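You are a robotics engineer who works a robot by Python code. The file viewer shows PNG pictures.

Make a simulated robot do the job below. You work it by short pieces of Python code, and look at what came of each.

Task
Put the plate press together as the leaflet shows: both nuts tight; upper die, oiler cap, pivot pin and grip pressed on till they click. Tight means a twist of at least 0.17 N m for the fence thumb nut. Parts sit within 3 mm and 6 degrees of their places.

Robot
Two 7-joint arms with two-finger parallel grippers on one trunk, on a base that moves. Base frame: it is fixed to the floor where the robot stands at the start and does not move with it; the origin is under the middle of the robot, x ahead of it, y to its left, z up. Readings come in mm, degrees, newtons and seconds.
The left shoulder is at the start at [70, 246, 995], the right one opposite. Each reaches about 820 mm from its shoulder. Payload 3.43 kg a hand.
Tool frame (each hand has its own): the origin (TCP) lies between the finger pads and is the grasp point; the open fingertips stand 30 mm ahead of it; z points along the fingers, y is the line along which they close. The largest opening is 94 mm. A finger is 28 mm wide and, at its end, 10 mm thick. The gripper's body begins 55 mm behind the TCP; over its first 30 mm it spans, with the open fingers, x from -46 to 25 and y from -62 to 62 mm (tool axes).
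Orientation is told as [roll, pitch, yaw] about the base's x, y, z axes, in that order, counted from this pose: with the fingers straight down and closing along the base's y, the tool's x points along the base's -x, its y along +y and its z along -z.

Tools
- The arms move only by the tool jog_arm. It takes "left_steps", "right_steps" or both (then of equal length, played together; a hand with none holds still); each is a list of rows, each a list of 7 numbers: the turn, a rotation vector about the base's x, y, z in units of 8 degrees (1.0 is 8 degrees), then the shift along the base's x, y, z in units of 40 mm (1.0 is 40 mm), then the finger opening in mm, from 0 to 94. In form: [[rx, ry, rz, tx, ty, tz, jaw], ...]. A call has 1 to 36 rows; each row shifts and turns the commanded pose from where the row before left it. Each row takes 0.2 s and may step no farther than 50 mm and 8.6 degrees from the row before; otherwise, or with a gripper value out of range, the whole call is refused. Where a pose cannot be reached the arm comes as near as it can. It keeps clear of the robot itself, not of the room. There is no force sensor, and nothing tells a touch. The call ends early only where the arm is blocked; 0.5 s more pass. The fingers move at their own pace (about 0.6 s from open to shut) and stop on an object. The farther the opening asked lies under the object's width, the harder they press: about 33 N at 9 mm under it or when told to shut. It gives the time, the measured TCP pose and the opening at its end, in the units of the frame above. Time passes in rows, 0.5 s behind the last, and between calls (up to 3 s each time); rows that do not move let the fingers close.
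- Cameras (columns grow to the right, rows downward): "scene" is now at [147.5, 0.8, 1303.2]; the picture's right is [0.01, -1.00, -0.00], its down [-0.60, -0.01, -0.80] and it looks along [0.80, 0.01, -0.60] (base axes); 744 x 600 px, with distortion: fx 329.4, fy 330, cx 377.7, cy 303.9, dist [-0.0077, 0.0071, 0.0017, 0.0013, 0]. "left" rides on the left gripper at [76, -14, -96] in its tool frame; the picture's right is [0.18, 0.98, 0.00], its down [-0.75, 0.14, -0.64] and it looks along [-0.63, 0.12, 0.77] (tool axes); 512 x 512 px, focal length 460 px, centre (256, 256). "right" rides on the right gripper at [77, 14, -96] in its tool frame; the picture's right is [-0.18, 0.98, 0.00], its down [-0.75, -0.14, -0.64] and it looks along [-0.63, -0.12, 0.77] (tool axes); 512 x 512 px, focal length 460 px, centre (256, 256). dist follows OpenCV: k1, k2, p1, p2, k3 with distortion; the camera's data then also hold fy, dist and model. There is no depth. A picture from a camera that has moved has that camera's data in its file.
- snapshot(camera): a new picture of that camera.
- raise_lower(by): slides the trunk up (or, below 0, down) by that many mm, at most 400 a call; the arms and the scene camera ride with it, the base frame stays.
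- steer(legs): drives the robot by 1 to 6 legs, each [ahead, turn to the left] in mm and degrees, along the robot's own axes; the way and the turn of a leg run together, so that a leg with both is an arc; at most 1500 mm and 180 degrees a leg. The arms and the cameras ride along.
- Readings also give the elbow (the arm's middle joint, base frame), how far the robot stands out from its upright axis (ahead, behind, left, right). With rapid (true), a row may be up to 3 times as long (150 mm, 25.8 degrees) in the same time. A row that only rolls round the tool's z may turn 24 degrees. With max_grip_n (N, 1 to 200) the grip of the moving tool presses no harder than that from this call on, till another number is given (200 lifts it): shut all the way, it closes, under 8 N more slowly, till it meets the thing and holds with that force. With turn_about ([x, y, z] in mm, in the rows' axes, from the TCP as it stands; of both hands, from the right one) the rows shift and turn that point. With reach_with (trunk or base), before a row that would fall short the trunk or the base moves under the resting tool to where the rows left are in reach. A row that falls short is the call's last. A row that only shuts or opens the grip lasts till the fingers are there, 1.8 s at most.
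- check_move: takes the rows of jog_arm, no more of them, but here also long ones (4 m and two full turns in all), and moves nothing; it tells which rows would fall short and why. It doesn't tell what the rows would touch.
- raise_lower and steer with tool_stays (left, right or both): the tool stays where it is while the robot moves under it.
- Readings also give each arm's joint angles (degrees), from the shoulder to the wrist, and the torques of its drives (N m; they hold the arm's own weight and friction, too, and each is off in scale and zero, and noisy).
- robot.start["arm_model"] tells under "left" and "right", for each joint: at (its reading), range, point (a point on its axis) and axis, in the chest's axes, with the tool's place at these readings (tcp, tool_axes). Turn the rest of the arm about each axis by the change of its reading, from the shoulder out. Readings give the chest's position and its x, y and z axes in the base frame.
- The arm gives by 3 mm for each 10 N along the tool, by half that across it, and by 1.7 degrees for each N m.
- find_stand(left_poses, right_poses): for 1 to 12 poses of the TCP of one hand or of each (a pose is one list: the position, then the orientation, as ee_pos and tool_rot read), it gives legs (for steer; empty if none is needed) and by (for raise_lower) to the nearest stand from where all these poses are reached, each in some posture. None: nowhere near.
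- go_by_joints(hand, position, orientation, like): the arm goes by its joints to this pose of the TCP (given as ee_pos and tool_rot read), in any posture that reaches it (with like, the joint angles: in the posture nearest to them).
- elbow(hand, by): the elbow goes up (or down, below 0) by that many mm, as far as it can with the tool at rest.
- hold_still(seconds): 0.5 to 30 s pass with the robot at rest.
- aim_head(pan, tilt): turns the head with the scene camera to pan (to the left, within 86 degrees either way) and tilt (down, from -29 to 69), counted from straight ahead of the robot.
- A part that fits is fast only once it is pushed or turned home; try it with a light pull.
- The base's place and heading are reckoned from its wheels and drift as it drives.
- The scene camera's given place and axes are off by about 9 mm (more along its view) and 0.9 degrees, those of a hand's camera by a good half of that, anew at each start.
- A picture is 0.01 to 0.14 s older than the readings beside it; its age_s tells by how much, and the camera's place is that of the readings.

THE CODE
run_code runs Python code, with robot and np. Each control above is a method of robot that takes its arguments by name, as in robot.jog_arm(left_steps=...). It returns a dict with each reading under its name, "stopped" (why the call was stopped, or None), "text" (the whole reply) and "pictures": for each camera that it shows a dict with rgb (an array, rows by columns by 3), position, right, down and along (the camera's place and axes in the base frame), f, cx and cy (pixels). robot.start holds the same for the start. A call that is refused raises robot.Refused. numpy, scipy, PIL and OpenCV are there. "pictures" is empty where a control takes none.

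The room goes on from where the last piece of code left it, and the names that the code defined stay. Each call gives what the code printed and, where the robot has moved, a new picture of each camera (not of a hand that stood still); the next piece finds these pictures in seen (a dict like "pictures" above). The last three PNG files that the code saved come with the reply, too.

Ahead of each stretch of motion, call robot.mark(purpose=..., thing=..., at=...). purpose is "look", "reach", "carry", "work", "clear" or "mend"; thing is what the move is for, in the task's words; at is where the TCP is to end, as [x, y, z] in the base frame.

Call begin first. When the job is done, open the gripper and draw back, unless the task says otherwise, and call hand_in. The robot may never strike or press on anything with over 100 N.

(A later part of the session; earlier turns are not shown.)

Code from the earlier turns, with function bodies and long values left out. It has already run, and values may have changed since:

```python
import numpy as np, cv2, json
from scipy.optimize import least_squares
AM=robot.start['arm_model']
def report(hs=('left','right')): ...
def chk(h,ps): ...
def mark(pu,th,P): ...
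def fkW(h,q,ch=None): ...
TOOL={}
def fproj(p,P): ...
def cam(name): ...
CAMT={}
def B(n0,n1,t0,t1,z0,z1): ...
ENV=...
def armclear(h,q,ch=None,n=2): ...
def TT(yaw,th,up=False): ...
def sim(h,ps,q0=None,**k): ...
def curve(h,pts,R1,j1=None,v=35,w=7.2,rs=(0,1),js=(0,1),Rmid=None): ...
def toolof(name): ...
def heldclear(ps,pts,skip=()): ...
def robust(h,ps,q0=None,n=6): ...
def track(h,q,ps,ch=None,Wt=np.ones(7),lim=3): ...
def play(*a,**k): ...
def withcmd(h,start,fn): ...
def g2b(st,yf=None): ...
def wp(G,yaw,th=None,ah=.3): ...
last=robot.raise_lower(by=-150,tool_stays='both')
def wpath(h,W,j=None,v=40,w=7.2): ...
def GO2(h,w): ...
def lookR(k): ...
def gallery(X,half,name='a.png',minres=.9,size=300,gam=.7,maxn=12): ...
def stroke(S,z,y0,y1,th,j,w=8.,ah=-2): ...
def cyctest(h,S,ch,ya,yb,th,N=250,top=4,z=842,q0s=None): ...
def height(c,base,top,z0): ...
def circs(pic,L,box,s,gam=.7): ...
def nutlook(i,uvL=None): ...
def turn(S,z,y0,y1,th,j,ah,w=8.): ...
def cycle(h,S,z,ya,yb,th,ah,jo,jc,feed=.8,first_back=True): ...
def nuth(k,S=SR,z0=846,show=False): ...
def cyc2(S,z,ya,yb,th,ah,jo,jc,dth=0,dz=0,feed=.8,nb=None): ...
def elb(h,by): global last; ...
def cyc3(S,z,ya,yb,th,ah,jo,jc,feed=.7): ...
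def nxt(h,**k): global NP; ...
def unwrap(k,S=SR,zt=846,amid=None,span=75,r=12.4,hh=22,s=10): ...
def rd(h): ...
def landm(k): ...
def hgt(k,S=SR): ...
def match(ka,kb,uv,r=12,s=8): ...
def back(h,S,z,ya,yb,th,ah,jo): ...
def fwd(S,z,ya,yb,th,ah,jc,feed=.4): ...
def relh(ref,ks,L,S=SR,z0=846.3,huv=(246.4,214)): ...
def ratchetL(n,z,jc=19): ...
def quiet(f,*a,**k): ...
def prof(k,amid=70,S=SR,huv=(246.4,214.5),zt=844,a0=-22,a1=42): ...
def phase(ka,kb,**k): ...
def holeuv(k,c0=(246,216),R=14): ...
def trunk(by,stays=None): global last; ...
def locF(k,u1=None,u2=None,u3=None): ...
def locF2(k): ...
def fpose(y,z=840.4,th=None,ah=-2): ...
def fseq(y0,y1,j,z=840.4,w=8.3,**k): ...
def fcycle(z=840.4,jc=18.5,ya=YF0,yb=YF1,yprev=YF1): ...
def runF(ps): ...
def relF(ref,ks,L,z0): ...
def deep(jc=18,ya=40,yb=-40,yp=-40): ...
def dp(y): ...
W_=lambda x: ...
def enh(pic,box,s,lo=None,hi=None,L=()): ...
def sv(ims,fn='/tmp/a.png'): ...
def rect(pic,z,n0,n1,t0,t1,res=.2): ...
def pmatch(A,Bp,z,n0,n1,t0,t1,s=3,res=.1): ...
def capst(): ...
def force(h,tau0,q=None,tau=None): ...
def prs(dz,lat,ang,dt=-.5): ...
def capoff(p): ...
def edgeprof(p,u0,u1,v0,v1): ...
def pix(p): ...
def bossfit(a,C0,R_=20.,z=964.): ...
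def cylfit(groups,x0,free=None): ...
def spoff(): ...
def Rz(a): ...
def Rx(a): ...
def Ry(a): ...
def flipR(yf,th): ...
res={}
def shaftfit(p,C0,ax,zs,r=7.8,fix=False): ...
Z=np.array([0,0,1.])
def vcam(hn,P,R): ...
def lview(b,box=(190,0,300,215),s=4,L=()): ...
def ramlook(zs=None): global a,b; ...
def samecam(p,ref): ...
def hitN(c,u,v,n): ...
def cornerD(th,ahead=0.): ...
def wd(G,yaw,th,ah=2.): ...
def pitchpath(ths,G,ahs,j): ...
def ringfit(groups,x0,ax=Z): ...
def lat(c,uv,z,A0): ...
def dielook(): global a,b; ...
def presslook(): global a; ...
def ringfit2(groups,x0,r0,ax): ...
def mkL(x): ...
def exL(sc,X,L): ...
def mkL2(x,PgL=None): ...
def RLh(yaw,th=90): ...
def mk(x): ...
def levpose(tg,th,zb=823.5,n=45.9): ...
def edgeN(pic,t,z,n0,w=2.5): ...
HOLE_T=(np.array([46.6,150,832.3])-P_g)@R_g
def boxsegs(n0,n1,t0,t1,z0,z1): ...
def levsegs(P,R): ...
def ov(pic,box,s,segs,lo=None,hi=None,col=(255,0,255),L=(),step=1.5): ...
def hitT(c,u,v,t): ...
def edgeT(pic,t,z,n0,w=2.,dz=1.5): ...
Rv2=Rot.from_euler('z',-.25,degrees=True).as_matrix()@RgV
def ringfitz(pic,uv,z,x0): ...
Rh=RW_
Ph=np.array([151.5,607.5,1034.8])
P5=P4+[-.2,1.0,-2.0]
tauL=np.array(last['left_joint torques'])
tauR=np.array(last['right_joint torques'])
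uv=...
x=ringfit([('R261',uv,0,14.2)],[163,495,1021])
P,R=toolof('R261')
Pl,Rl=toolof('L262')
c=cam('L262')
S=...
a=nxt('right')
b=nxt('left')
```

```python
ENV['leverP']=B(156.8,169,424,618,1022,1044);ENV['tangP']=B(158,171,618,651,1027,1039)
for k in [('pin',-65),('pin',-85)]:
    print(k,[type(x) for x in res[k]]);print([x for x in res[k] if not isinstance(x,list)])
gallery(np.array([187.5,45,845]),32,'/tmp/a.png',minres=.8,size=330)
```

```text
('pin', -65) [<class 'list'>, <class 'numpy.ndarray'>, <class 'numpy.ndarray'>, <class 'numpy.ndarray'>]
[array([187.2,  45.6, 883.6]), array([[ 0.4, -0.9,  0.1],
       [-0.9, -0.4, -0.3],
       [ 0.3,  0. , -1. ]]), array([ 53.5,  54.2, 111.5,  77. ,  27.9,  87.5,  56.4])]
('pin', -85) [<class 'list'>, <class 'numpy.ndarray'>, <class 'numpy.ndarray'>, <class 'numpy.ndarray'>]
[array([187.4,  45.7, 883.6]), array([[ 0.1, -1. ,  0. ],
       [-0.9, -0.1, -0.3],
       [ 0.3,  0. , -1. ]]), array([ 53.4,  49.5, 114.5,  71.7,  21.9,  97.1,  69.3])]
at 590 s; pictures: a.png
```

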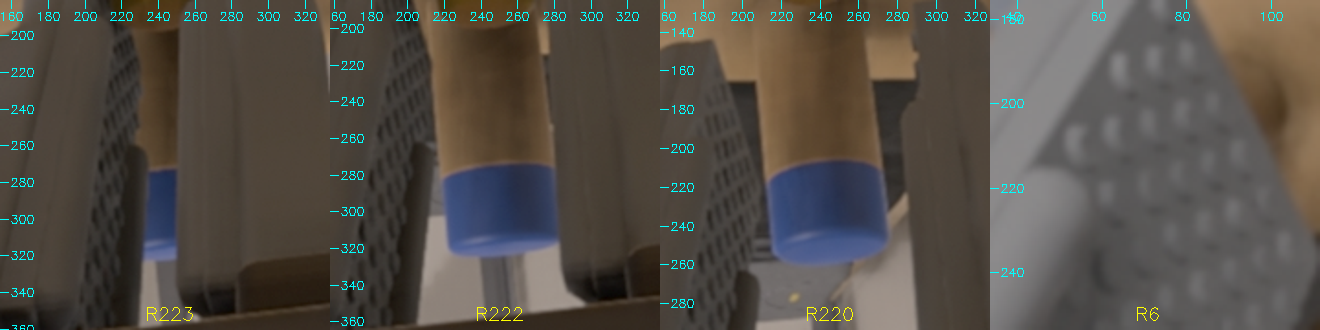

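```python
relV=[(P5,Rv2,25.),(P5+[0,-2,14],Rv2,27.),(P5+[0,-10,34],Rv2,29.)]
q_r=sim('right',relV,skip=('leverP',))
PIN=np.array([187.5,45,851.5]);RI=TT(0,108,True)
GK=('clevis','leverP','ramP','col','ledge','leaf','post','topshelf','grip','boss','oiler','arm')
out={}
for yaw in(-60,-72,-85):
    Pp,Rp=wp(PIN,yaw,18,5);hovp=Pp+[0,0,30]
    ps=withcmd('right',relV[-1],lambda:curve('right',[(150,440,1105),(150,300,1060),(175,110,965),hovp+[0,3,12],hovp],Rp,40,v=38,rs=(0,.9)))
    print('yaw',yaw,len(ps));q1=sim('right',ps,q0=q_r)
    q2=sim('right',[(Pp,Rp,40)],q0=q1,skip=('pin',))
    PT=(np.array([187.5,45,848.5])-Pp)@Rp   # underside of head in tool frame
    Pins=np.array([146.1,436.6,1032.7])-RI@PT
    look=np.array([Pins[0]-50,450.6,1032.7-43.5])
    car=withcmd('right',(Pp,Rp,10),lambda:curve('right',[Pp+[0,0,45],Pp+[-25,60,75],(85,300,975),look],RI,10,v=38,rs=(.1,.97)))
    print(len(car),Pins,look);q3=sim('right',car,q0=q2,skip=('pin',))
    q4=sim('right',[(Pins-[42,0,0],RI,10),(Pins,RI,10)],q0=q3,w=23)
    out[yaw]=(ps,Pp,Rp,car,q1)
```

```text
arm [(100, 'leaf', 0), (116, 'clevis', 0), (124, 'leverP', 0)] grip [(11.4, 'ramP*', 0), (21.1, 'springP*', 0), (53.8, 'seatP*', 0), (54.4, 'clevis*', 2)] arms 23 jmargin 34 end q [73, 13, 113, 89, 34, 123, 110]
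yaw -60 15
 arm [(36, 'post', 13), (40, 'topshelf', 13), (89, 'ledge', 14)] grip [(20.6, 'pin*', 14), (22.9, 'clevis*', 2), (24.2, 'leverP*', 0), (47.7, 'ramP*', 0)] arms 66 jmargin 34 end q [63, 58, 102, 81, 34, 86, 54]
 arm [(40, 'post', 0), (51, 'topshelf', 0), (88, 'ledge', 0)] grip [(52.7, 'bench*', 0), (65.3, 'grip', 0), (79.1, 'peg2W*', 0), (86.3, 'wpeg3*', 0)] arms 368 jmargin 45 end q [60, 56, 102, 78, 34, 82, 56]
18 [ 111.   436.6 1032. ] [ 61.  450.6 989.2]
 arm [(35, 'post', 0), (39, 'topshelf', 1), (90, 'ledge', 0)] grip [(33.7, 'col*', 12), (46.9, 'clevis*', 14), (48.2, 'arm*', 14), (48.9, 'oiler*', 13)] arms 91 jmargin 11 end q [38, 34, 76, 113, -114, 111, 70]
 arm [(121, 'post', 1), (136, 'bench', 1), (149, 'topshelf', 1)] grip [(2.1, 'clevis*', 1), (12.9, 'leverP*', 1), (26.6, 'ramP*', 1), (35.8, 'springP*', 1)] arms 86 jmargin 22 end q [46, 37, 79, 117, -102, 105, 73]
yaw -72 15
 arm [(40, 'post', 13), (44, 'topshelf', 13), (78, 'ledge', 14)] grip [(20.6, 'pin*', 14), (22.8, 'clevis*', 2), (24.2, 'leverP*', 0), (47.7, 'ramP*', 0)] arms 66 jmargin 34 end q [63, 56, 102, 79, 32, 91, 63]
 arm [(45, 'post', 0), (55, 'topshelf', 0), (76, 'ledge', 0)] grip [(52.7, 'bench*', 0), (63.4, 'grip', 0), (73.3, 'peg2W*', 0), (82.2, 'wpeg3*', 0)] arms 368 jmargin 45 end q [60, 54, 102, 75, 32, 87, 65]
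18 [ 111.   436.6 1032. ] [ 61.  450.6 989.2]
 arm [(40, 'post', 0), (43, 'topshelf', 1), (79, 'ledge', 0)] grip [(33.4, 'col*', 12), (46.8, 'clevis*', 14), (47.9, 'arm*', 14), (48.4, 'oiler*', 13)] arms 91 jmargin 12 end q [43, 33, 71, 113, -114, 116, 68]
 arm [(116, 'post', 1), (136, 'bench', 1), (137, 'topshelf', 1)] grip [(2.1, 'clevis*', 1), (12.9, 'leverP*', 1), (26.6, 'ramP*', 1), (35.8, 'springP*', 1)] arms 86 jmargin 22 end q [52, 35, 73, 117, -102, 111, 72]
yaw -85 15
 arm [(45, 'post', 13), (49, 'topshelf', 12), (65, 'ledge', 14)] grip [(20.6, 'pin*', 14), (22.6, 'clevis*', 2), (24.1, 'leverP*', 0), (47.6, 'ramP*', 0)] arms 67 jmargin 34 end q [64, 53, 102, 75, 30, 97, 72]
 arm [(51, 'post', 0), (60, 'topshelf', 0), (63, 'ledge', 0)] grip [(52.7, 'bench*', 0), (66.1, 'grip', 0), (67.1, 'peg2W*', 0), (73.8, 'ledge', 0)] arms 368 jmargin 44 end q [61, 51, 103, 72, 30, 93, 74]
19 [ 111.   436.6 1032. ] [ 61.  450.6 989.2]
 arm [(44, 'post', 1), (46, 'topshelf', 1), (67, 'ledge', 0)] grip [(33.1, 'col*', 13), (46.3, 'clevis*', 15), (48.3, 'arm*', 15), (48.7, 'oiler*', 14)] arms 91 jmargin 14 end q [50, 30, 64, 113, -114, 124, 65]
 arm [(114, 'post', 0), (130, 'topshelf', 1), (136, 'bench', 1)] grip [(2.1, 'clevis*', 1), (12.9, 'leverP*', 1), (26.6, 'ramP*', 1), (35.8, 'springP*', 1)] arms 86 jmargin 22 end q [60, 33, 65, 117, -101, 118, 70]
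at 590 s; pictures: none, as the robot has not moved
```

```python
L=[]
for k in TOOL:
    if k[0]=='R' and k[1:].isdigit() and int(k[1:])>30 and 'q' in TOOL[k]:
        q=TOOL[k]['q']['right'];P=TOOL[k]['right'][0]
        if np.linalg.norm(fkW('right',q,None)[0]-P)<12: L.append((armclear('right',q,None,1)[0],k,P.round(0).tolist()))
print(sorted([l for l in L if l[0][1] in('post','topshelf')])[:6])
ps,Pp,Rp,car,q1=out[-85]
robust('right',ps,q0=q_r);print()
robust('right',car,q0=q1)
o=track('right',q1,car)
for a in o: print(np.round(a[0]).astype(int).tolist(),armclear('right',a[0],None,1))
print(AM['right']['range'])
```

```text
[((43, 'post'), 'R193', [116.0, 55.0, 892.0]), ((43, 'post'), 'R194', [112.0, 54.0, 866.0]), ((43, 'post'), 'R195', [112.0, 54.0, 866.0]), ((47, 'post'), 'R163', [120.0, 113.0, 857.0]), ((47, 'post'), 'R164', [120.0, 113.0, 857.0]), ((48, 'post'), 'R161', [120.0, 114.0, 874.0])]
   [69, 54, 95, 75, 34, 94, 75] err 0.1 step 6 (44, 'post')
   [58, 52, 112, 75, 23, 101, 69] err 0.1 step 6 (48, 'post')
   [63, 53, 103, 75, 29, 97, 72] err 0.1 step 6 (45, 'post')
   [70, 54, 94, 75, 35, 93, 75] err 0.0 step 6 (43, 'post')
   [68, 54, 96, 75, 34, 94, 74] err 0.1 step 6 (43, 'post')
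   [63, 53, 104, 75, 28, 98, 71] err 0.0 step 6 (46, 'post')

   [65, 21, 48, 113, -118, 150, 54] err 88.5 step 42 (43, 'post')
   [60, 25, 54, 113, -115, 139, 59] err 0.1 step 18 (43, 'post')
   [60, 25, 54, 113, -115, 139, 60] err 0.0 step 11 (44, 'post')
   [54, 28, 60, 113, -114, 130, 63] err 0.1 step 12 (43, 'post')
   [43, 33, 71, 113, -114, 116, 69] err 0.0 step 12 (44, 'post')
   [55, 28, 59, 113, -114, 131, 63] err 0.1 step 12 (44, 'post')
[65, 54, 102, 76, 30, 98, 72] [(45, 'post')]
[65, 57, 102, 85, 26, 98, 75] [(44, 'post')]
[65, 61, 100, 96, 20, 98, 80] [(50, 'post')]
[64, 63, 99, 105, 12, 98, 85] [(60, 'post')]
[64, 64, 96, 112, 4, 99, 89] [(69, 'post')]
[63, 65, 93, 118, -6, 100, 92] [(77, 'post')]
[62, 64, 90, 123, -17, 103, 94] [(83, 'post')]
[62, 63, 86, 127, -28, 107, 95] [(85, 'post')]
[61, 61, 81, 129, -40, 112, 94] [(83, 'post')]
[60, 58, 77, 130, -52, 117, 91] [(80, 'post')]
[59, 54, 73, 130, -64, 122, 88] [(80, 'post')]
[58, 51, 70, 129, -76, 126, 83] [(82, 'post')]
[56, 47, 68, 127, -86, 129, 79] [(87, 'post')]
[54, 44, 67, 125, -94, 130, 75] [(95, 'post')]
[52, 41, 66, 122, -102, 129, 72] [(103, 'post')]
[51, 38, 65, 119, -107, 128, 69] [(112, 'post')]
[51, 35, 64, 116, -112, 126, 68] [(121, 'post')]
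[50, 33, 63, 114, -114, 124, 67] [(124, 'bench')]
[49, 30, 64, 113, -114, 124, 65] [(126, 'bench')]
[[-66.0, 170.0], [-23.0, 147.0], [-147.0, 147.0], [2.0, 144.0], [-164.0, 164.0], [-164.0, 164.0], [-172.0, 172.0]]
at 590 s; pictures: none, as the robot has not moved
```

```python
mark('clear','lever',relV[-1][0])
play(right=[relV[0],relV[0]]+relV[1:])
a=nxt('right');b=nxt('left');print(a,b,toolof(b)[0],force('left',tauL));report(('left',))
sv([enh(a,(140,0,330,200),4),ov(b,(190,110,330,300),5,boxsegs(158.9,170.3,610,617.8,1022.4,1044))])
```

```text
["right joints allow a turn about the tool's z of: [100.0, -290.0]"]
right P [ 164.5  518.3 1091.1] err [1.8 1.7 3. ] rot err [-0.1  0.   0.1] jaw 29.8 elbow [ -14.   219.3 1179.3] q [73.4, 12.8, 113.2, 89.0, 34.2, 123.6, 109.7]
R265 L266 [ 152.2  609.  1032.2] [-1.4  3.6  4.4]
left P [ 153.3  608.7 1031.7] err [ 1.8  1.2 -3.1] rot err [-0.1  0.1  0. ] jaw 26.3 elbow [   7.6  971.3 1274.1] q [104.7, 51.9, 26.8, 129.7, 137.9, -72.8, 72.3]
at 592 s; pictures: scene, right, a.png
```

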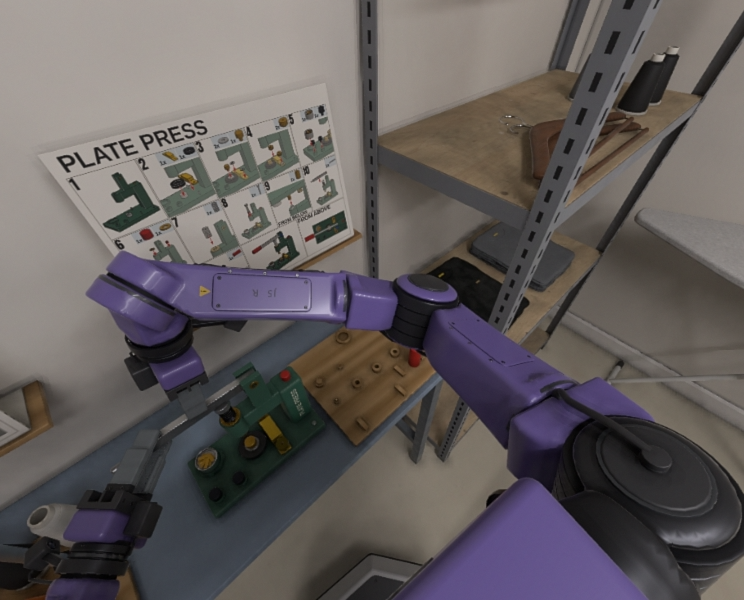

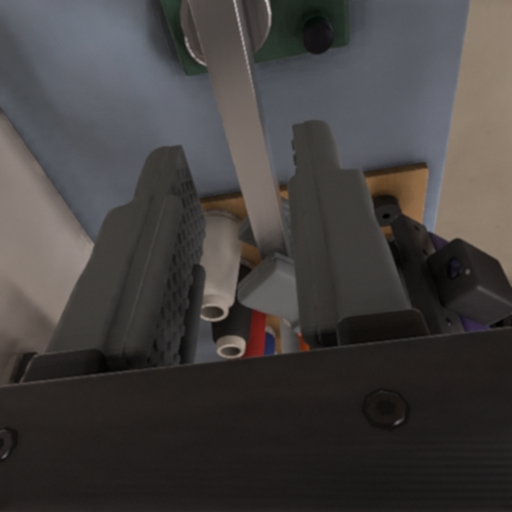

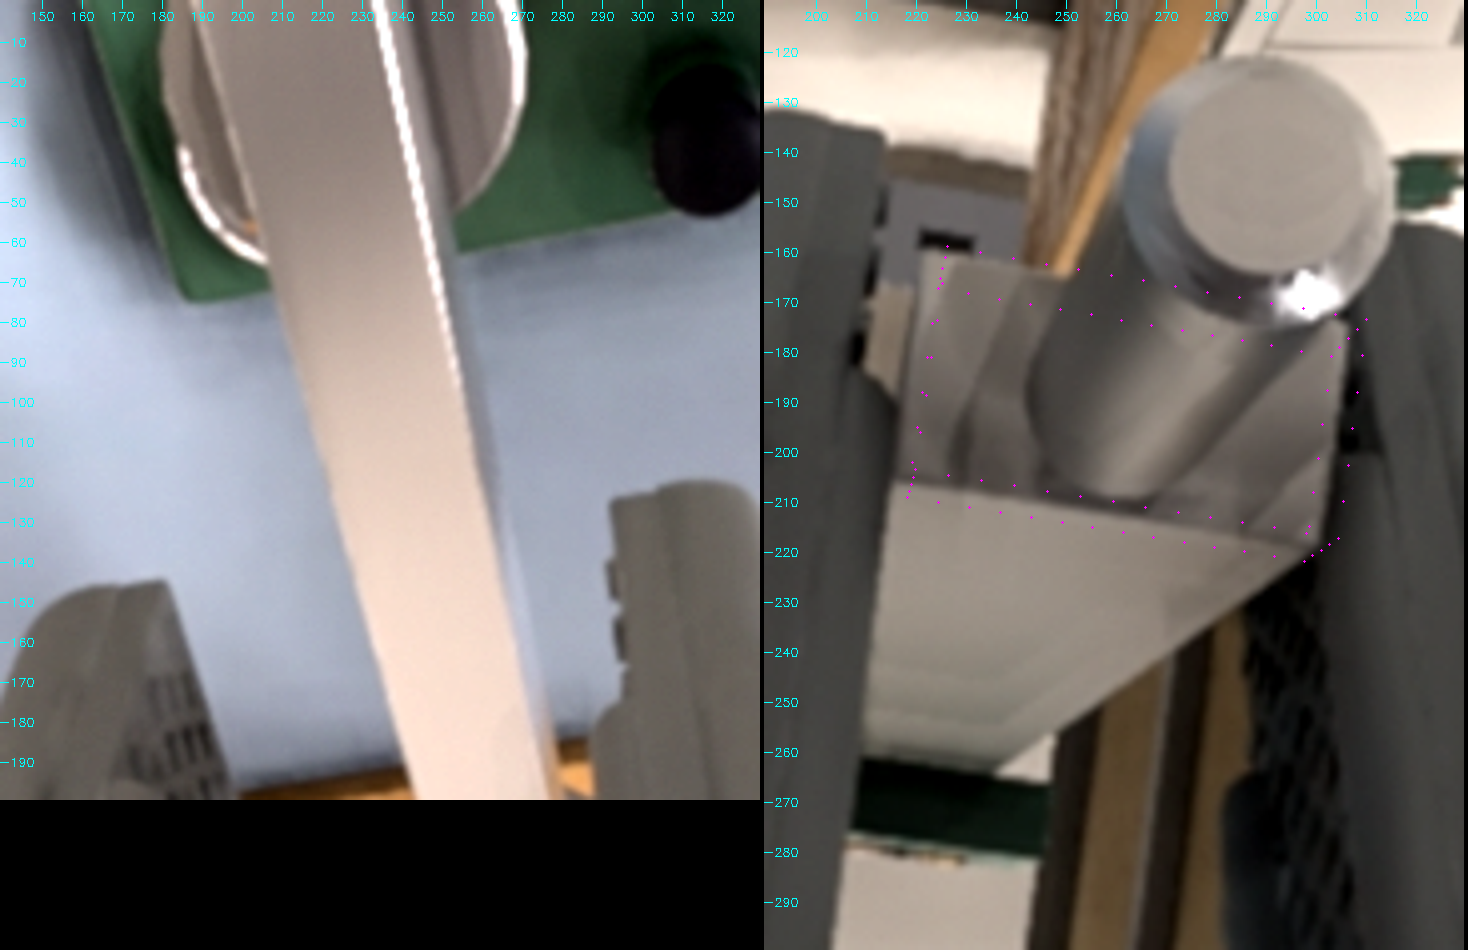

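```python
Pp,Rp=wp(PIN,-80,18,5);hovp=Pp+[0,0,27]
ps=curve('right',[(150,440,1108),(150,300,1060),(175,110,963),hovp+[0,3,12],hovp],Rp,40,v=38,rs=(0,.9))
print(len(ps),Pp);q1=sim('right',ps);chk('right',ps)
mark('reach','pivot pin',hovp)
play(right=ps)
a=nxt('right');print(a,toolof(a)[0])
sv([enh(a,(140,40,370,300),4,L=[((187.5,45,861.5),10),((187.5,45,860),11.5),((187.5,45,848.5),11.5)])])
```

```text
16 [187.4  45.7 883.6]
 arm [(44, 'post', 14), (47, 'topshelf', 14), (70, 'ledge', 15)] grip [(17.9, 'pin*', 15), (25.2, 'leverP*', 0), (26.7, 'clevis*', 2), (48.4, 'ramP*', 0)] arms 64 jmargin 34 end q [64, 54, 102, 76, 31, 94, 69]
every row is in reach
["right joints allow a turn about the tool's z of: [120.0, -250.0]"]
right P [185.9  46.3 912.5] err [-1.5  0.6  1.9] rot err [0.3 0.1 0.3] jaw 39.8 elbow [-146.4   53.6 1173.1] q [63.2, 54.4, 102.4, 76.6, 30.8, 94.2, 68.7]
R267 [186.5  45.6 911.7]
at 596 s; pictures: scene, right, a.png
```

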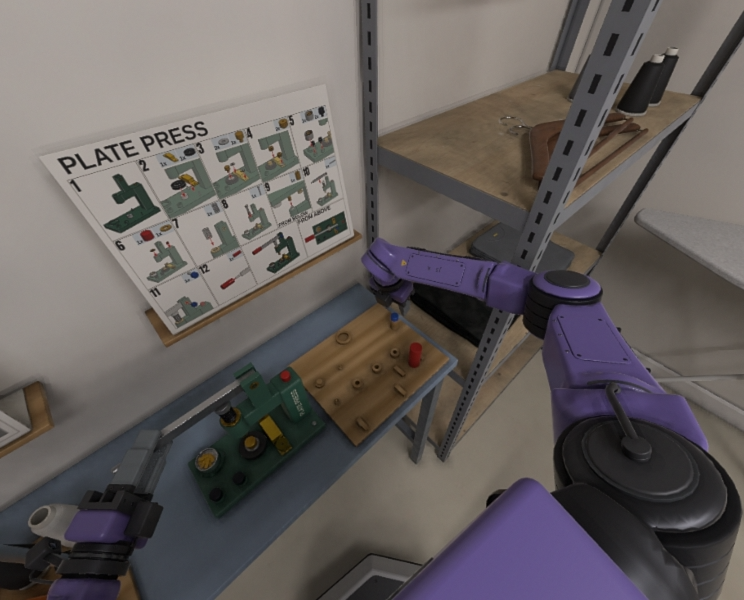

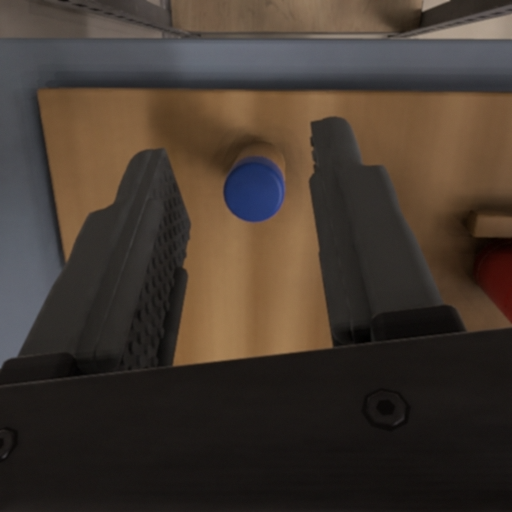

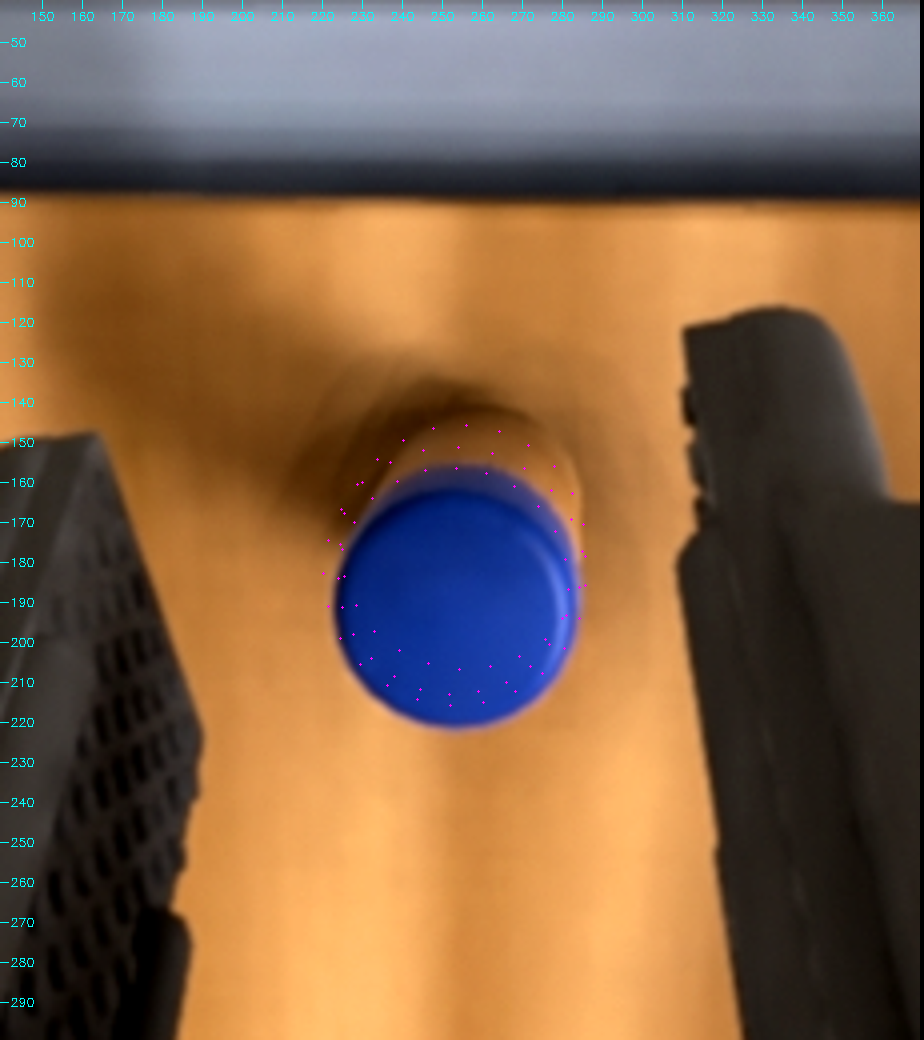

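```python
from scipy.spatial import ConvexHull
def bluecont(pic,box,f=None,up=4,frac=.5):
    im=cam(pic)['rgb'].astype(np.float32)[box[1]:box[3],box[0]:box[2]]
    g=(im[...,2]-im[...,0])/(im.sum(2)+30) if f is None else f(im)
    g=cv2.resize(g,None,fx=up,fy=up,interpolation=cv2.INTER_CUBIC);return g
def contour(g,th,box,up=4,st=6):
    cs,_=cv2.findContours((g>th).astype(np.uint8),cv2.RETR_EXTERNAL,cv2.CHAIN_APPROX_NONE);c=max(cs,key=len)[::st,0].astype(float)
    return (c+.5)/up-.5+box[:2]
def hullres(c,rings,uv):
    an=np.linspace(0,2*np.pi,90,endpoint=False);X=[]
    for C,r,ax in rings:
        u=np.cross(ax,[.3,1,.1]) if abs(ax[1])<.9 else np.cross(ax,[1,.1,.3]);u/=np.linalg.norm(u);v=np.cross(ax,u);X.append(C+r*(np.outer(np.cos(an),u)+np.outer(np.sin(an),v)))
    H=ConvexHull(fproj(c,np.vstack(X)));return (uv@H.equations[:,:2].T+H.equations[:,2]).max(1)
bx={'R267':(210,140,300,235),'R220':(200,195,290,275),'R222':(205,255,295,340)}
U={}
for k,b_ in bx.items():
    g=bluecont(k,b_);print(k,np.percentile(g,[5,30,70,95]).round(2),cam(k)['position']);U[k]=contour(g,0.06,np.array(b_))
def pinres(x):
    n_,t_,r,z0,z1=x[:5];o=[]
    for k in U: o+=list(hullres(cam(k),[(np.array([n_,t_,z0]),r,Z),(np.array([n_,t_,z1-1.2]),r,Z),(np.array([n_,t_,z1]),r-1.2,Z)],U[k]))
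    return o
s=least_squares(pinres,[187.5,47,11,848.5,861.5],loss='soft_l1',f_scale=.5,diff_step=1e-5);print(s.x.round(2),np.std(s.fun))
n_,t_,r,z0,z1=s.x
sv([enh(k,b_,5,L=[((n_,t_,z0),r),((n_,t_,z1-1.2),r),((n_,t_,z1),r-1.2)]) for k,b_ in bx.items()])
```

```text
R267 [-0.2 -0.2  0.2  0.3] [ 176.5    6.6 1018.4]
R220 [-0.2 -0.1  0.2  0.3] [155.1 204.4 905.1]
R222 [-0.2 -0.1  0.2  0.3] [156.5 201.9 880.3]
[187.   47.8  10.4 848.1 862. ] 1.8445087296515865
at 596 s; pictures: a.png
```

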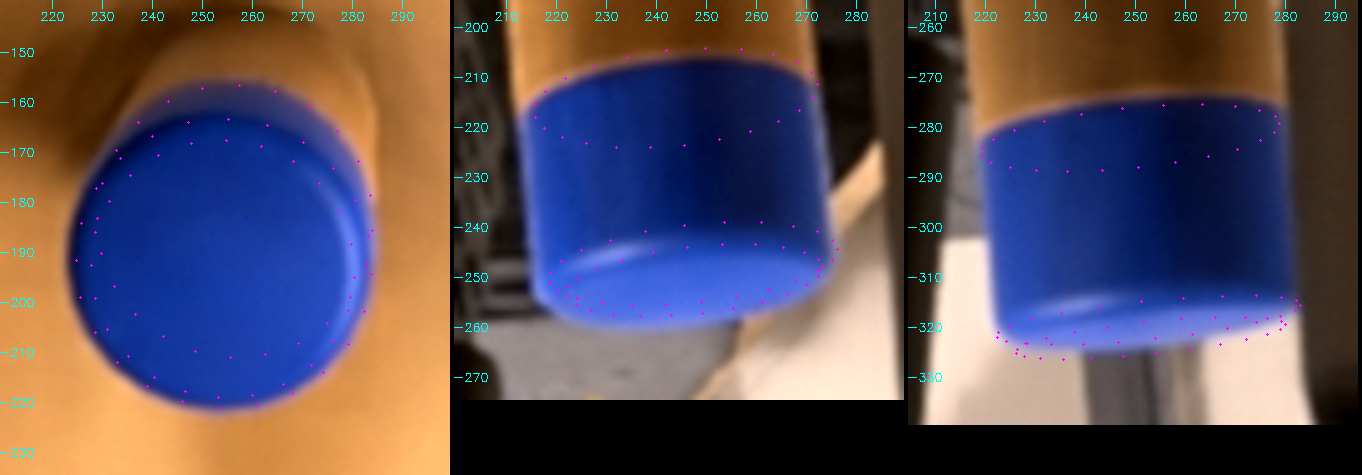

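```python
Pp,Rp=wp(np.array([187.3,47.9,851.3]),-80,18,5);Pc=Pp+[.7,0,-2.2]
mark('reach','pivot pin',Pc)
play(right=[(Pc+[0,0,10],Rp,34),(Pc+[0,0,2],Rp,32),(Pc,Rp,31)])
a=nxt('right');print(a,toolof(a)[0],Pp);tau0=np.array(last['right_joint torques'])
b_=(195,120,300,235);g=bluecont(a,b_);u=contour(g,.06,np.array(b_))
f=lambda x:hullres(cam(a),[(np.array([x[0],x[1],x[2]-13.9]),10.75,Z),(np.array([x[0],x[1],x[2]-1.2]),10.75,Z),(np.array([x[0],x[1],x[2]]),9.55,Z)],u)
s=least_squares(f,[187,48,862],loss='soft_l1',f_scale=.5,diff_step=1e-5);print(s.x,np.std(s.fun));n_,t_,z1=s.x
P,R=toolof(a);print('head top in tool',(s.x-P)@R,'corner z',(P+R@[-14,0,29.2])[2]-(z1-13.9))
sv([enh(a,(160,90,340,260),6,L=[((n_,t_,z1-13.9),10.75),((n_,t_,z1-1.2),10.75)])])
```

```text
["right joints allow a turn about the tool's z of: [120.0, -250.0]"]
right P [187.6  50.6 882.4] err [-0.3  2.   1.2] rot err [0.4 0.1 0.3] jaw 31.9 elbow [-139.7   63.9 1159.7] q [60.7, 51.8, 102.1, 73.2, 31.1, 90.3, 70.6]
R268 [187.9  49.3 882.1] [187.2  48.6 883.4]
[188.3  50.6 851.7] 1.7518534166526412
head top in tool [-10.3  -0.6  28.6] corner z 12.199165564572127
at 597 s; pictures: scene, right, a.png
```

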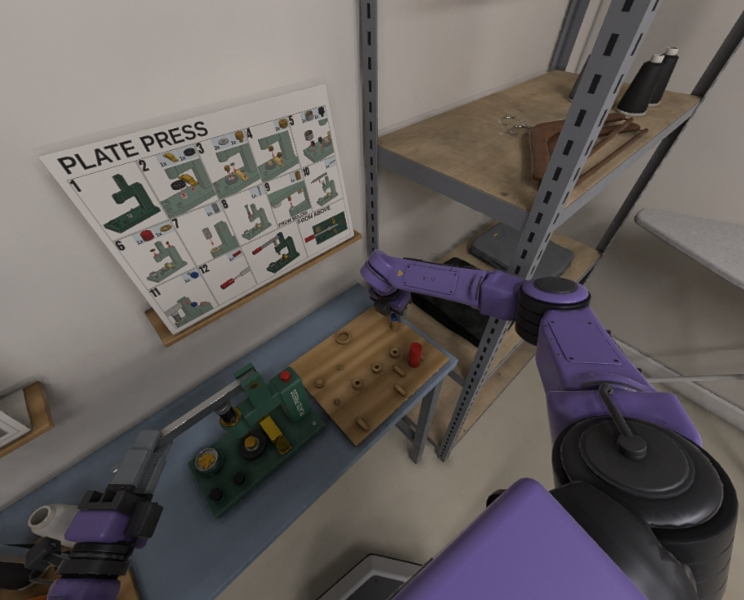

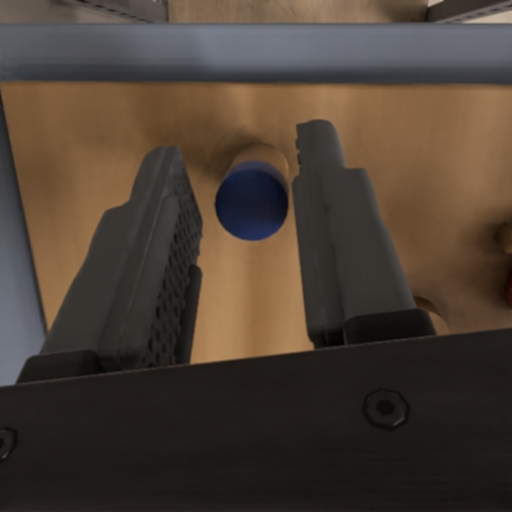

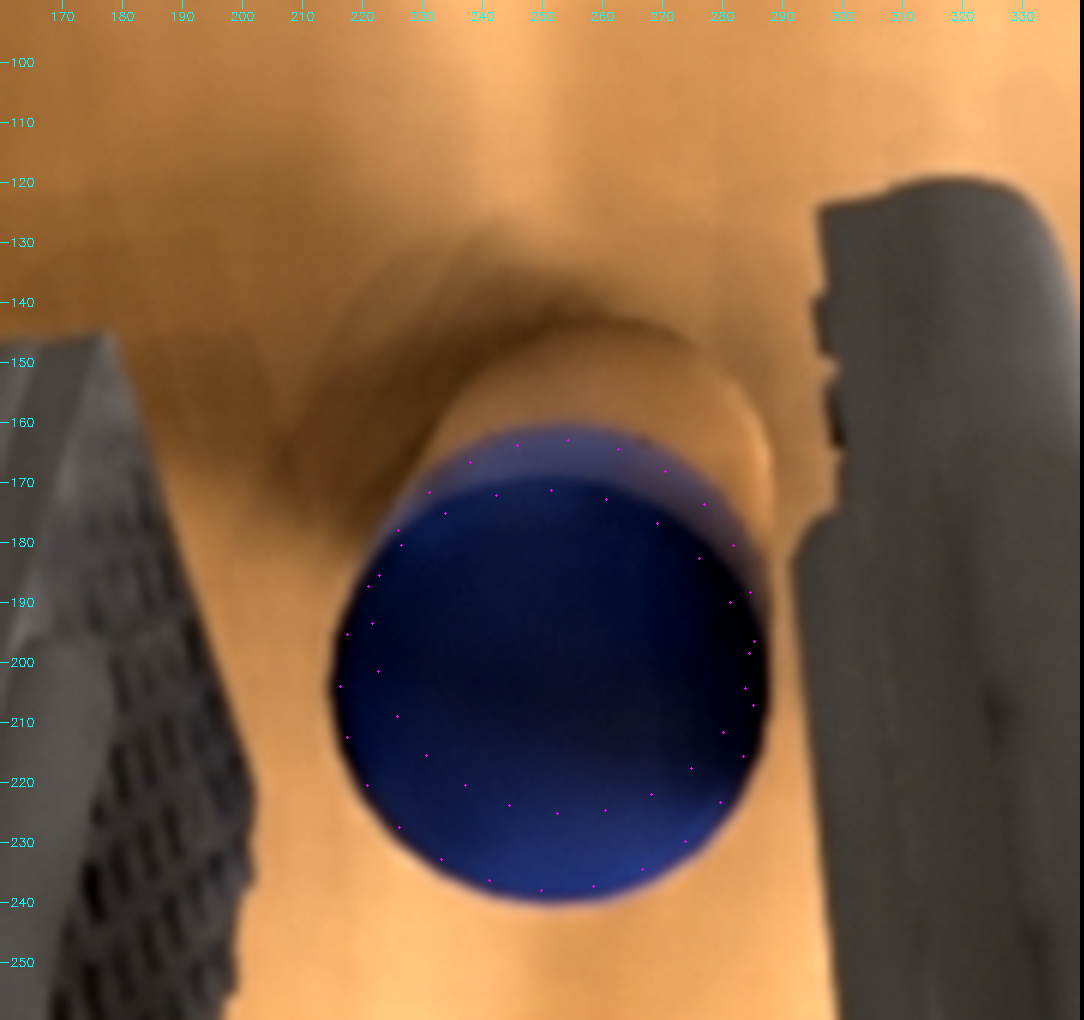

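```python
u=np.array([(214.3,204),(217,189),(223.5,178),(237,164.5),(254,160),(270,164),(284,178.5),(288.3,195),(287,214),(279,230),(266,238.8),(252,241),(235,237),(220,223)])
for r in (10.5,10.75,11):
    f=lambda x:hullres(cam('R268'),[(np.array([x[0],x[1],x[2]-13.9]),r,Z),(np.array([x[0],x[1],x[2]-1.2]),r,Z),(np.array([x[0],x[1],x[2]]),r-1.2,Z)],u)
    s=least_squares(f,[187,48,862],diff_step=1e-5);P,R=toolof('R268');print(r,s.x.round(2),np.std(s.fun).round(2),'head top in tool',((s.x-P)@R).round(2),'corner above underside',round((P+R@[-14,0,29.2])[2]-(s.x[2]-13.9),2))
```

```text
10.5 [187.2  46.8 865. ] 0.29 head top in tool [-3.   1.2 16.9] corner above underside -1.14
10.75 [187.4  47.6 862.2] 0.29 head top in tool [-4.6  0.8 19.4] corner above underside 1.68
11 [187.6  48.5 859.4] 0.3 head top in tool [-6.2  0.5 21.8] corner above underside 4.5
at 597 s; pictures: none, as the robot has not moved
```

```python
Pc2=Pc+[-.6,-.4,1.0]
mark('reach','pivot pin',Pc2)
play(right=[(Pc2,Rp,26),(Pc2,Rp,8),(Pc2,Rp,8),(Pc2,Rp,8)])
a=nxt('right');print(a,toolof(a)[0],force('right',tau0))
sv([enh(a,(160,90,340,260),6,L=[((187.4,47.6,848.3),10.75),((187.4,47.6,861),10.75)])])
```

```text
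["right joints allow a turn about the tool's z of: [120.0, -250.0]"]
right P [188.   49.5 884.4] err [0.7 1.3 2.2] rot err [-0.1 -0.2  0.3] jaw 20.3 elbow [-142.7   58.3 1162.8] q [60.8, 52.2, 102.0, 73.9, 30.7, 90.3, 71.1]
R269 [187.9  48.9 883.7] [-0.1 -0.1  1. ]
at 598 s; pictures: scene, right, a.png
```

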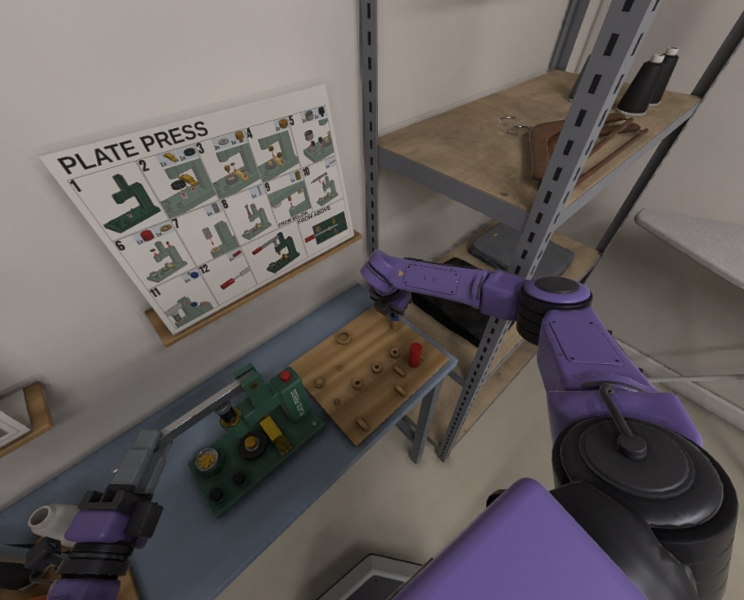

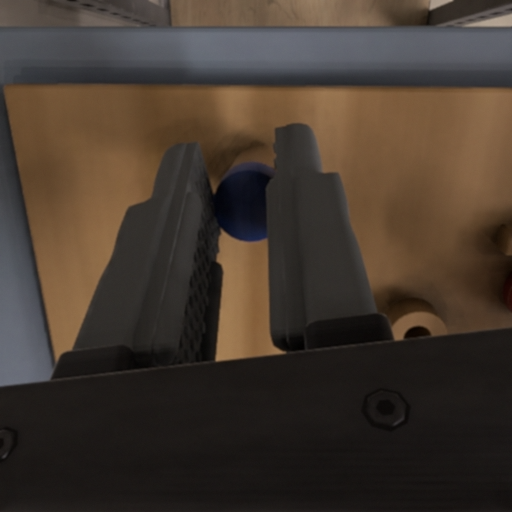

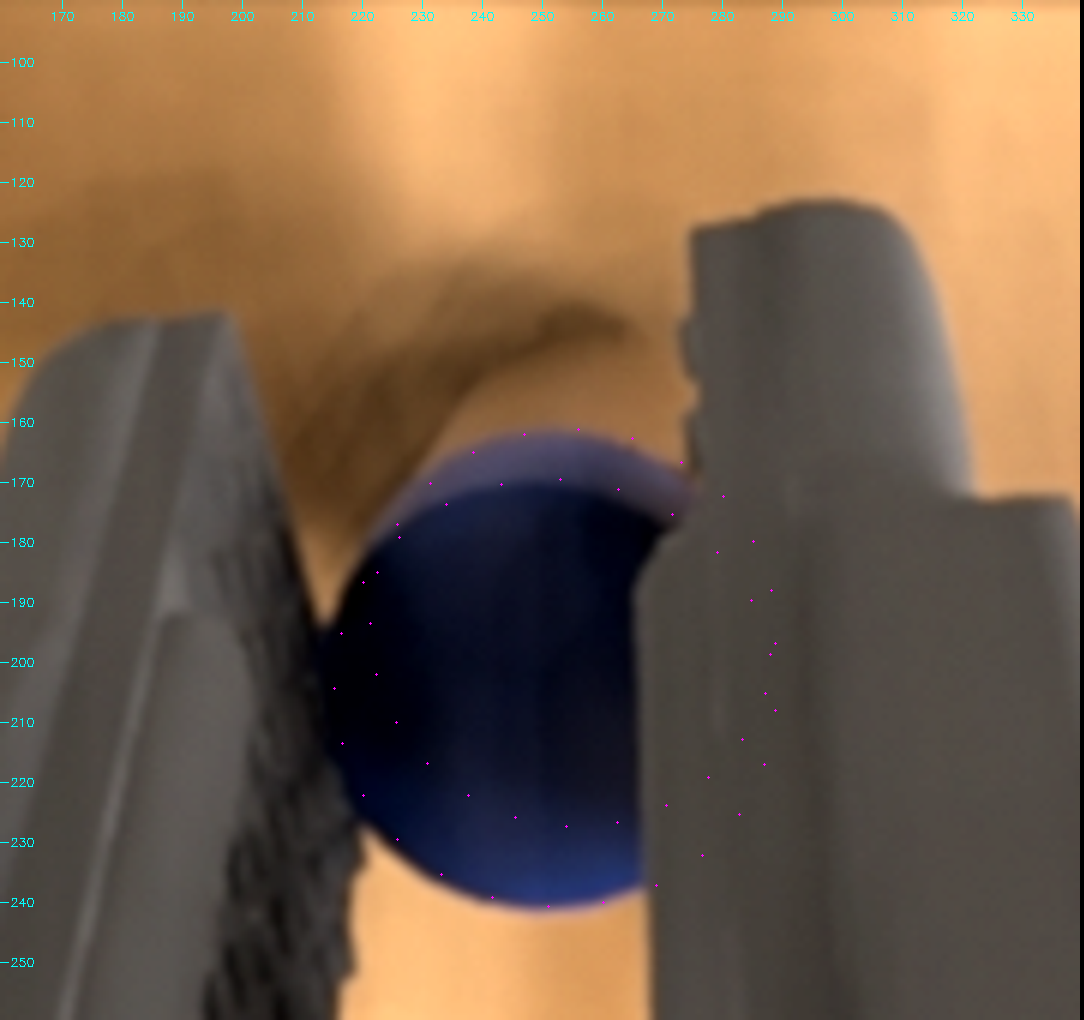

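```python
P_p,R_p=toolof('R269')
PT=(np.array([187.3,47.6,848.8])-P_p)@R_p;AXT=np.array([0,0,-1.])@R_p;print(PT,AXT)
Pins=np.array([146.1,436.6,1032.7])-RI@PT;print(Pins,RI@AXT)
co=RI@CAMT['right'][0];print(co)
look=np.array([Pins[0]-47,436.6-co[1],1032.7-co[2]])-[1,1,2]
ENV.pop('pin',None)
PINT=np.array([PT+AXT*s for s in (0,10,20,30,38)])
car=curve('right',[Pc2+[0,0,20],Pc2+[0,0,46],Pc2+[-25,60,78],(85,300,972),(62,410,984),look],RI,8,v=38,rs=(.12,.97))
print(len(car));q3=sim('right',car,w=21);heldclear(car,PINT,skip=('tray',));robust('right',car);chk('right',car)
print([ (round(p[0][2]),np.round(p[1]@AXT,2).tolist()) for p in car[:4]])
```

```text
[-9.8  1.  33.6] [-0.3  0.   1. ]
[ 111.2  437.6 1031.6] [ 1. -0. -0.]
[-106.8  -16.8   36. ]
19
 arm [(44, 'post', 1), (46, 'topshelf', 1), (71, 'ledge', 0)] grip [(35.3, 'col*', 13), (48.6, 'arm*', 14), (48.8, 'oiler*', 13), (49.2, 'clevis*', 15)] arms 89 jmargin 14 end q [48, 31, 66, 114, -113, 122, 66]
 held [(6.1, 'col', 14), (9.9, 'clevis', 18), (21.4, 'arm', 15), (21.4, 'oiler', 15)]
   [47, 31, 67, 114, -113, 121, 66] err 0.0 step 11 (44, 'post')
   [64, 22, 50, 114, -116, 146, 56] err 0.0 step 13 (43, 'post')
   [46, 32, 68, 114, -113, 119, 67] err 0.0 step 12 (44, 'post')
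   [24, 35, 90, 114, -115, 97, 75] err 0.1 step 12 (44, 'post')
   [32, 35, 82, 114, -114, 105, 72] err 0.0 step 12 (44, 'post')
   [58, 26, 56, 114, -114, 136, 61] err 0.1 step 11 (45, 'post')
every row is in reach
[(920, [-0.0, 0.0, -1.0]), (944, [0.04, -0.04, -1.0]), (955, [0.12, -0.1, -0.99]), (961, [0.21, -0.15, -0.97])]
at 598 s; pictures: scene
```

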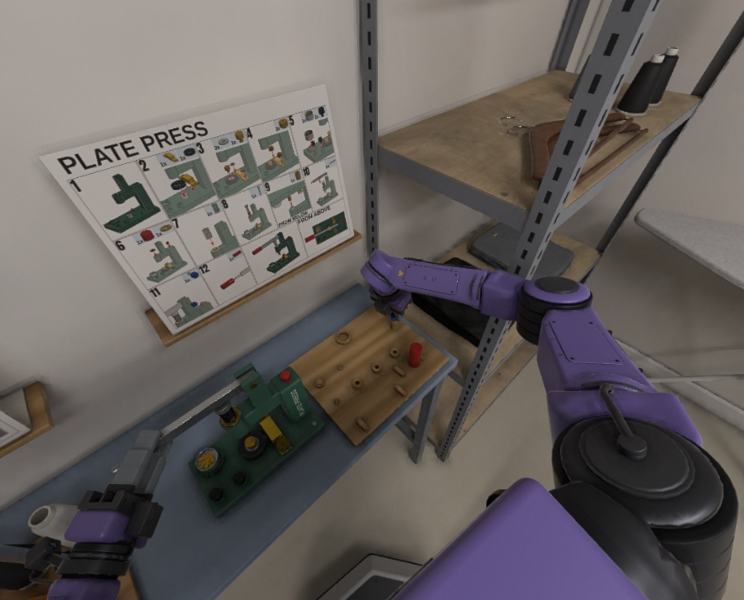

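```python
up=[(Pc2+[0,0,z],Rp,8) for z in (8,22,42)]
car=up+withcmd('right',up[-1],lambda:curve('right',[Pc2+[-8,15,62],Pc2+[-35,75,82],(72,300,976),(50,410,988),look],RI,8,v=38,rs=(.03,.97)))
print(len(car));q3=sim('right',car,w=21);heldclear(car,PINT,skip=('tray',));chk('right',car)
mark('carry','pivot pin',look)
play(right=car)
a=nxt('right');b=nxt('left');print(a,b,toolof(a)[0],cam(a)['position'])
sv([cv2.resize(cam(x)['rgb'].astype(np.uint8),None,fx=1.5,fy=1.5,interpolation=cv2.INTER_CUBIC) for x in (a,b)],'/tmp/b.png')
u,v=fproj(cam(a),np.array([146.1,436.6,1032.7]))[0].round().astype(int)
sv([enh(a,(u-30,v-30,u+30,v+30),12),enh(a,(u-30,v-30,u+30,v+30),12,0,70,L=[((146.1,436.6,1032.7),4.5,(1,0,0)),((146.1,436.6,1032.7),8.3,(1,0,0))])])
```

```text
21
 arm [(44, 'post', 2), (47, 'topshelf', 2), (68, 'ledge', 0)] grip [(46.7, 'col*', 14), (50.0, 'clevis*', 20), (56.6, 'boss*', 20), (57.2, 'seatP*', 20)] arms 89 jmargin 12 end q [48, 31, 66, 114, -113, 122, 66]
 held [(9.9, 'clevis', 20), (19.2, 'col', 16), (19.3, 'bench', 0), (31.5, 'arm', 17)]
every row is in reach
["right joints allow a turn about the tool's z of: [120.0, -250.0]"]
right P [ 63.5 453.5 996.1] err [0.4 1.1 1.4] rot err [-0.4  0.1  0.2] jaw 20.3 elbow [-113.7  145.1 1070.1] q [49.1, 30.9, 65.1, 114.4, -113.0, 122.5, 65.1]
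R270 L271 [ 63.2 452.5 995.5] [ -43.5  435.6 1031.8]
at 602 s; pictures: scene, right, b.png, a.png
```

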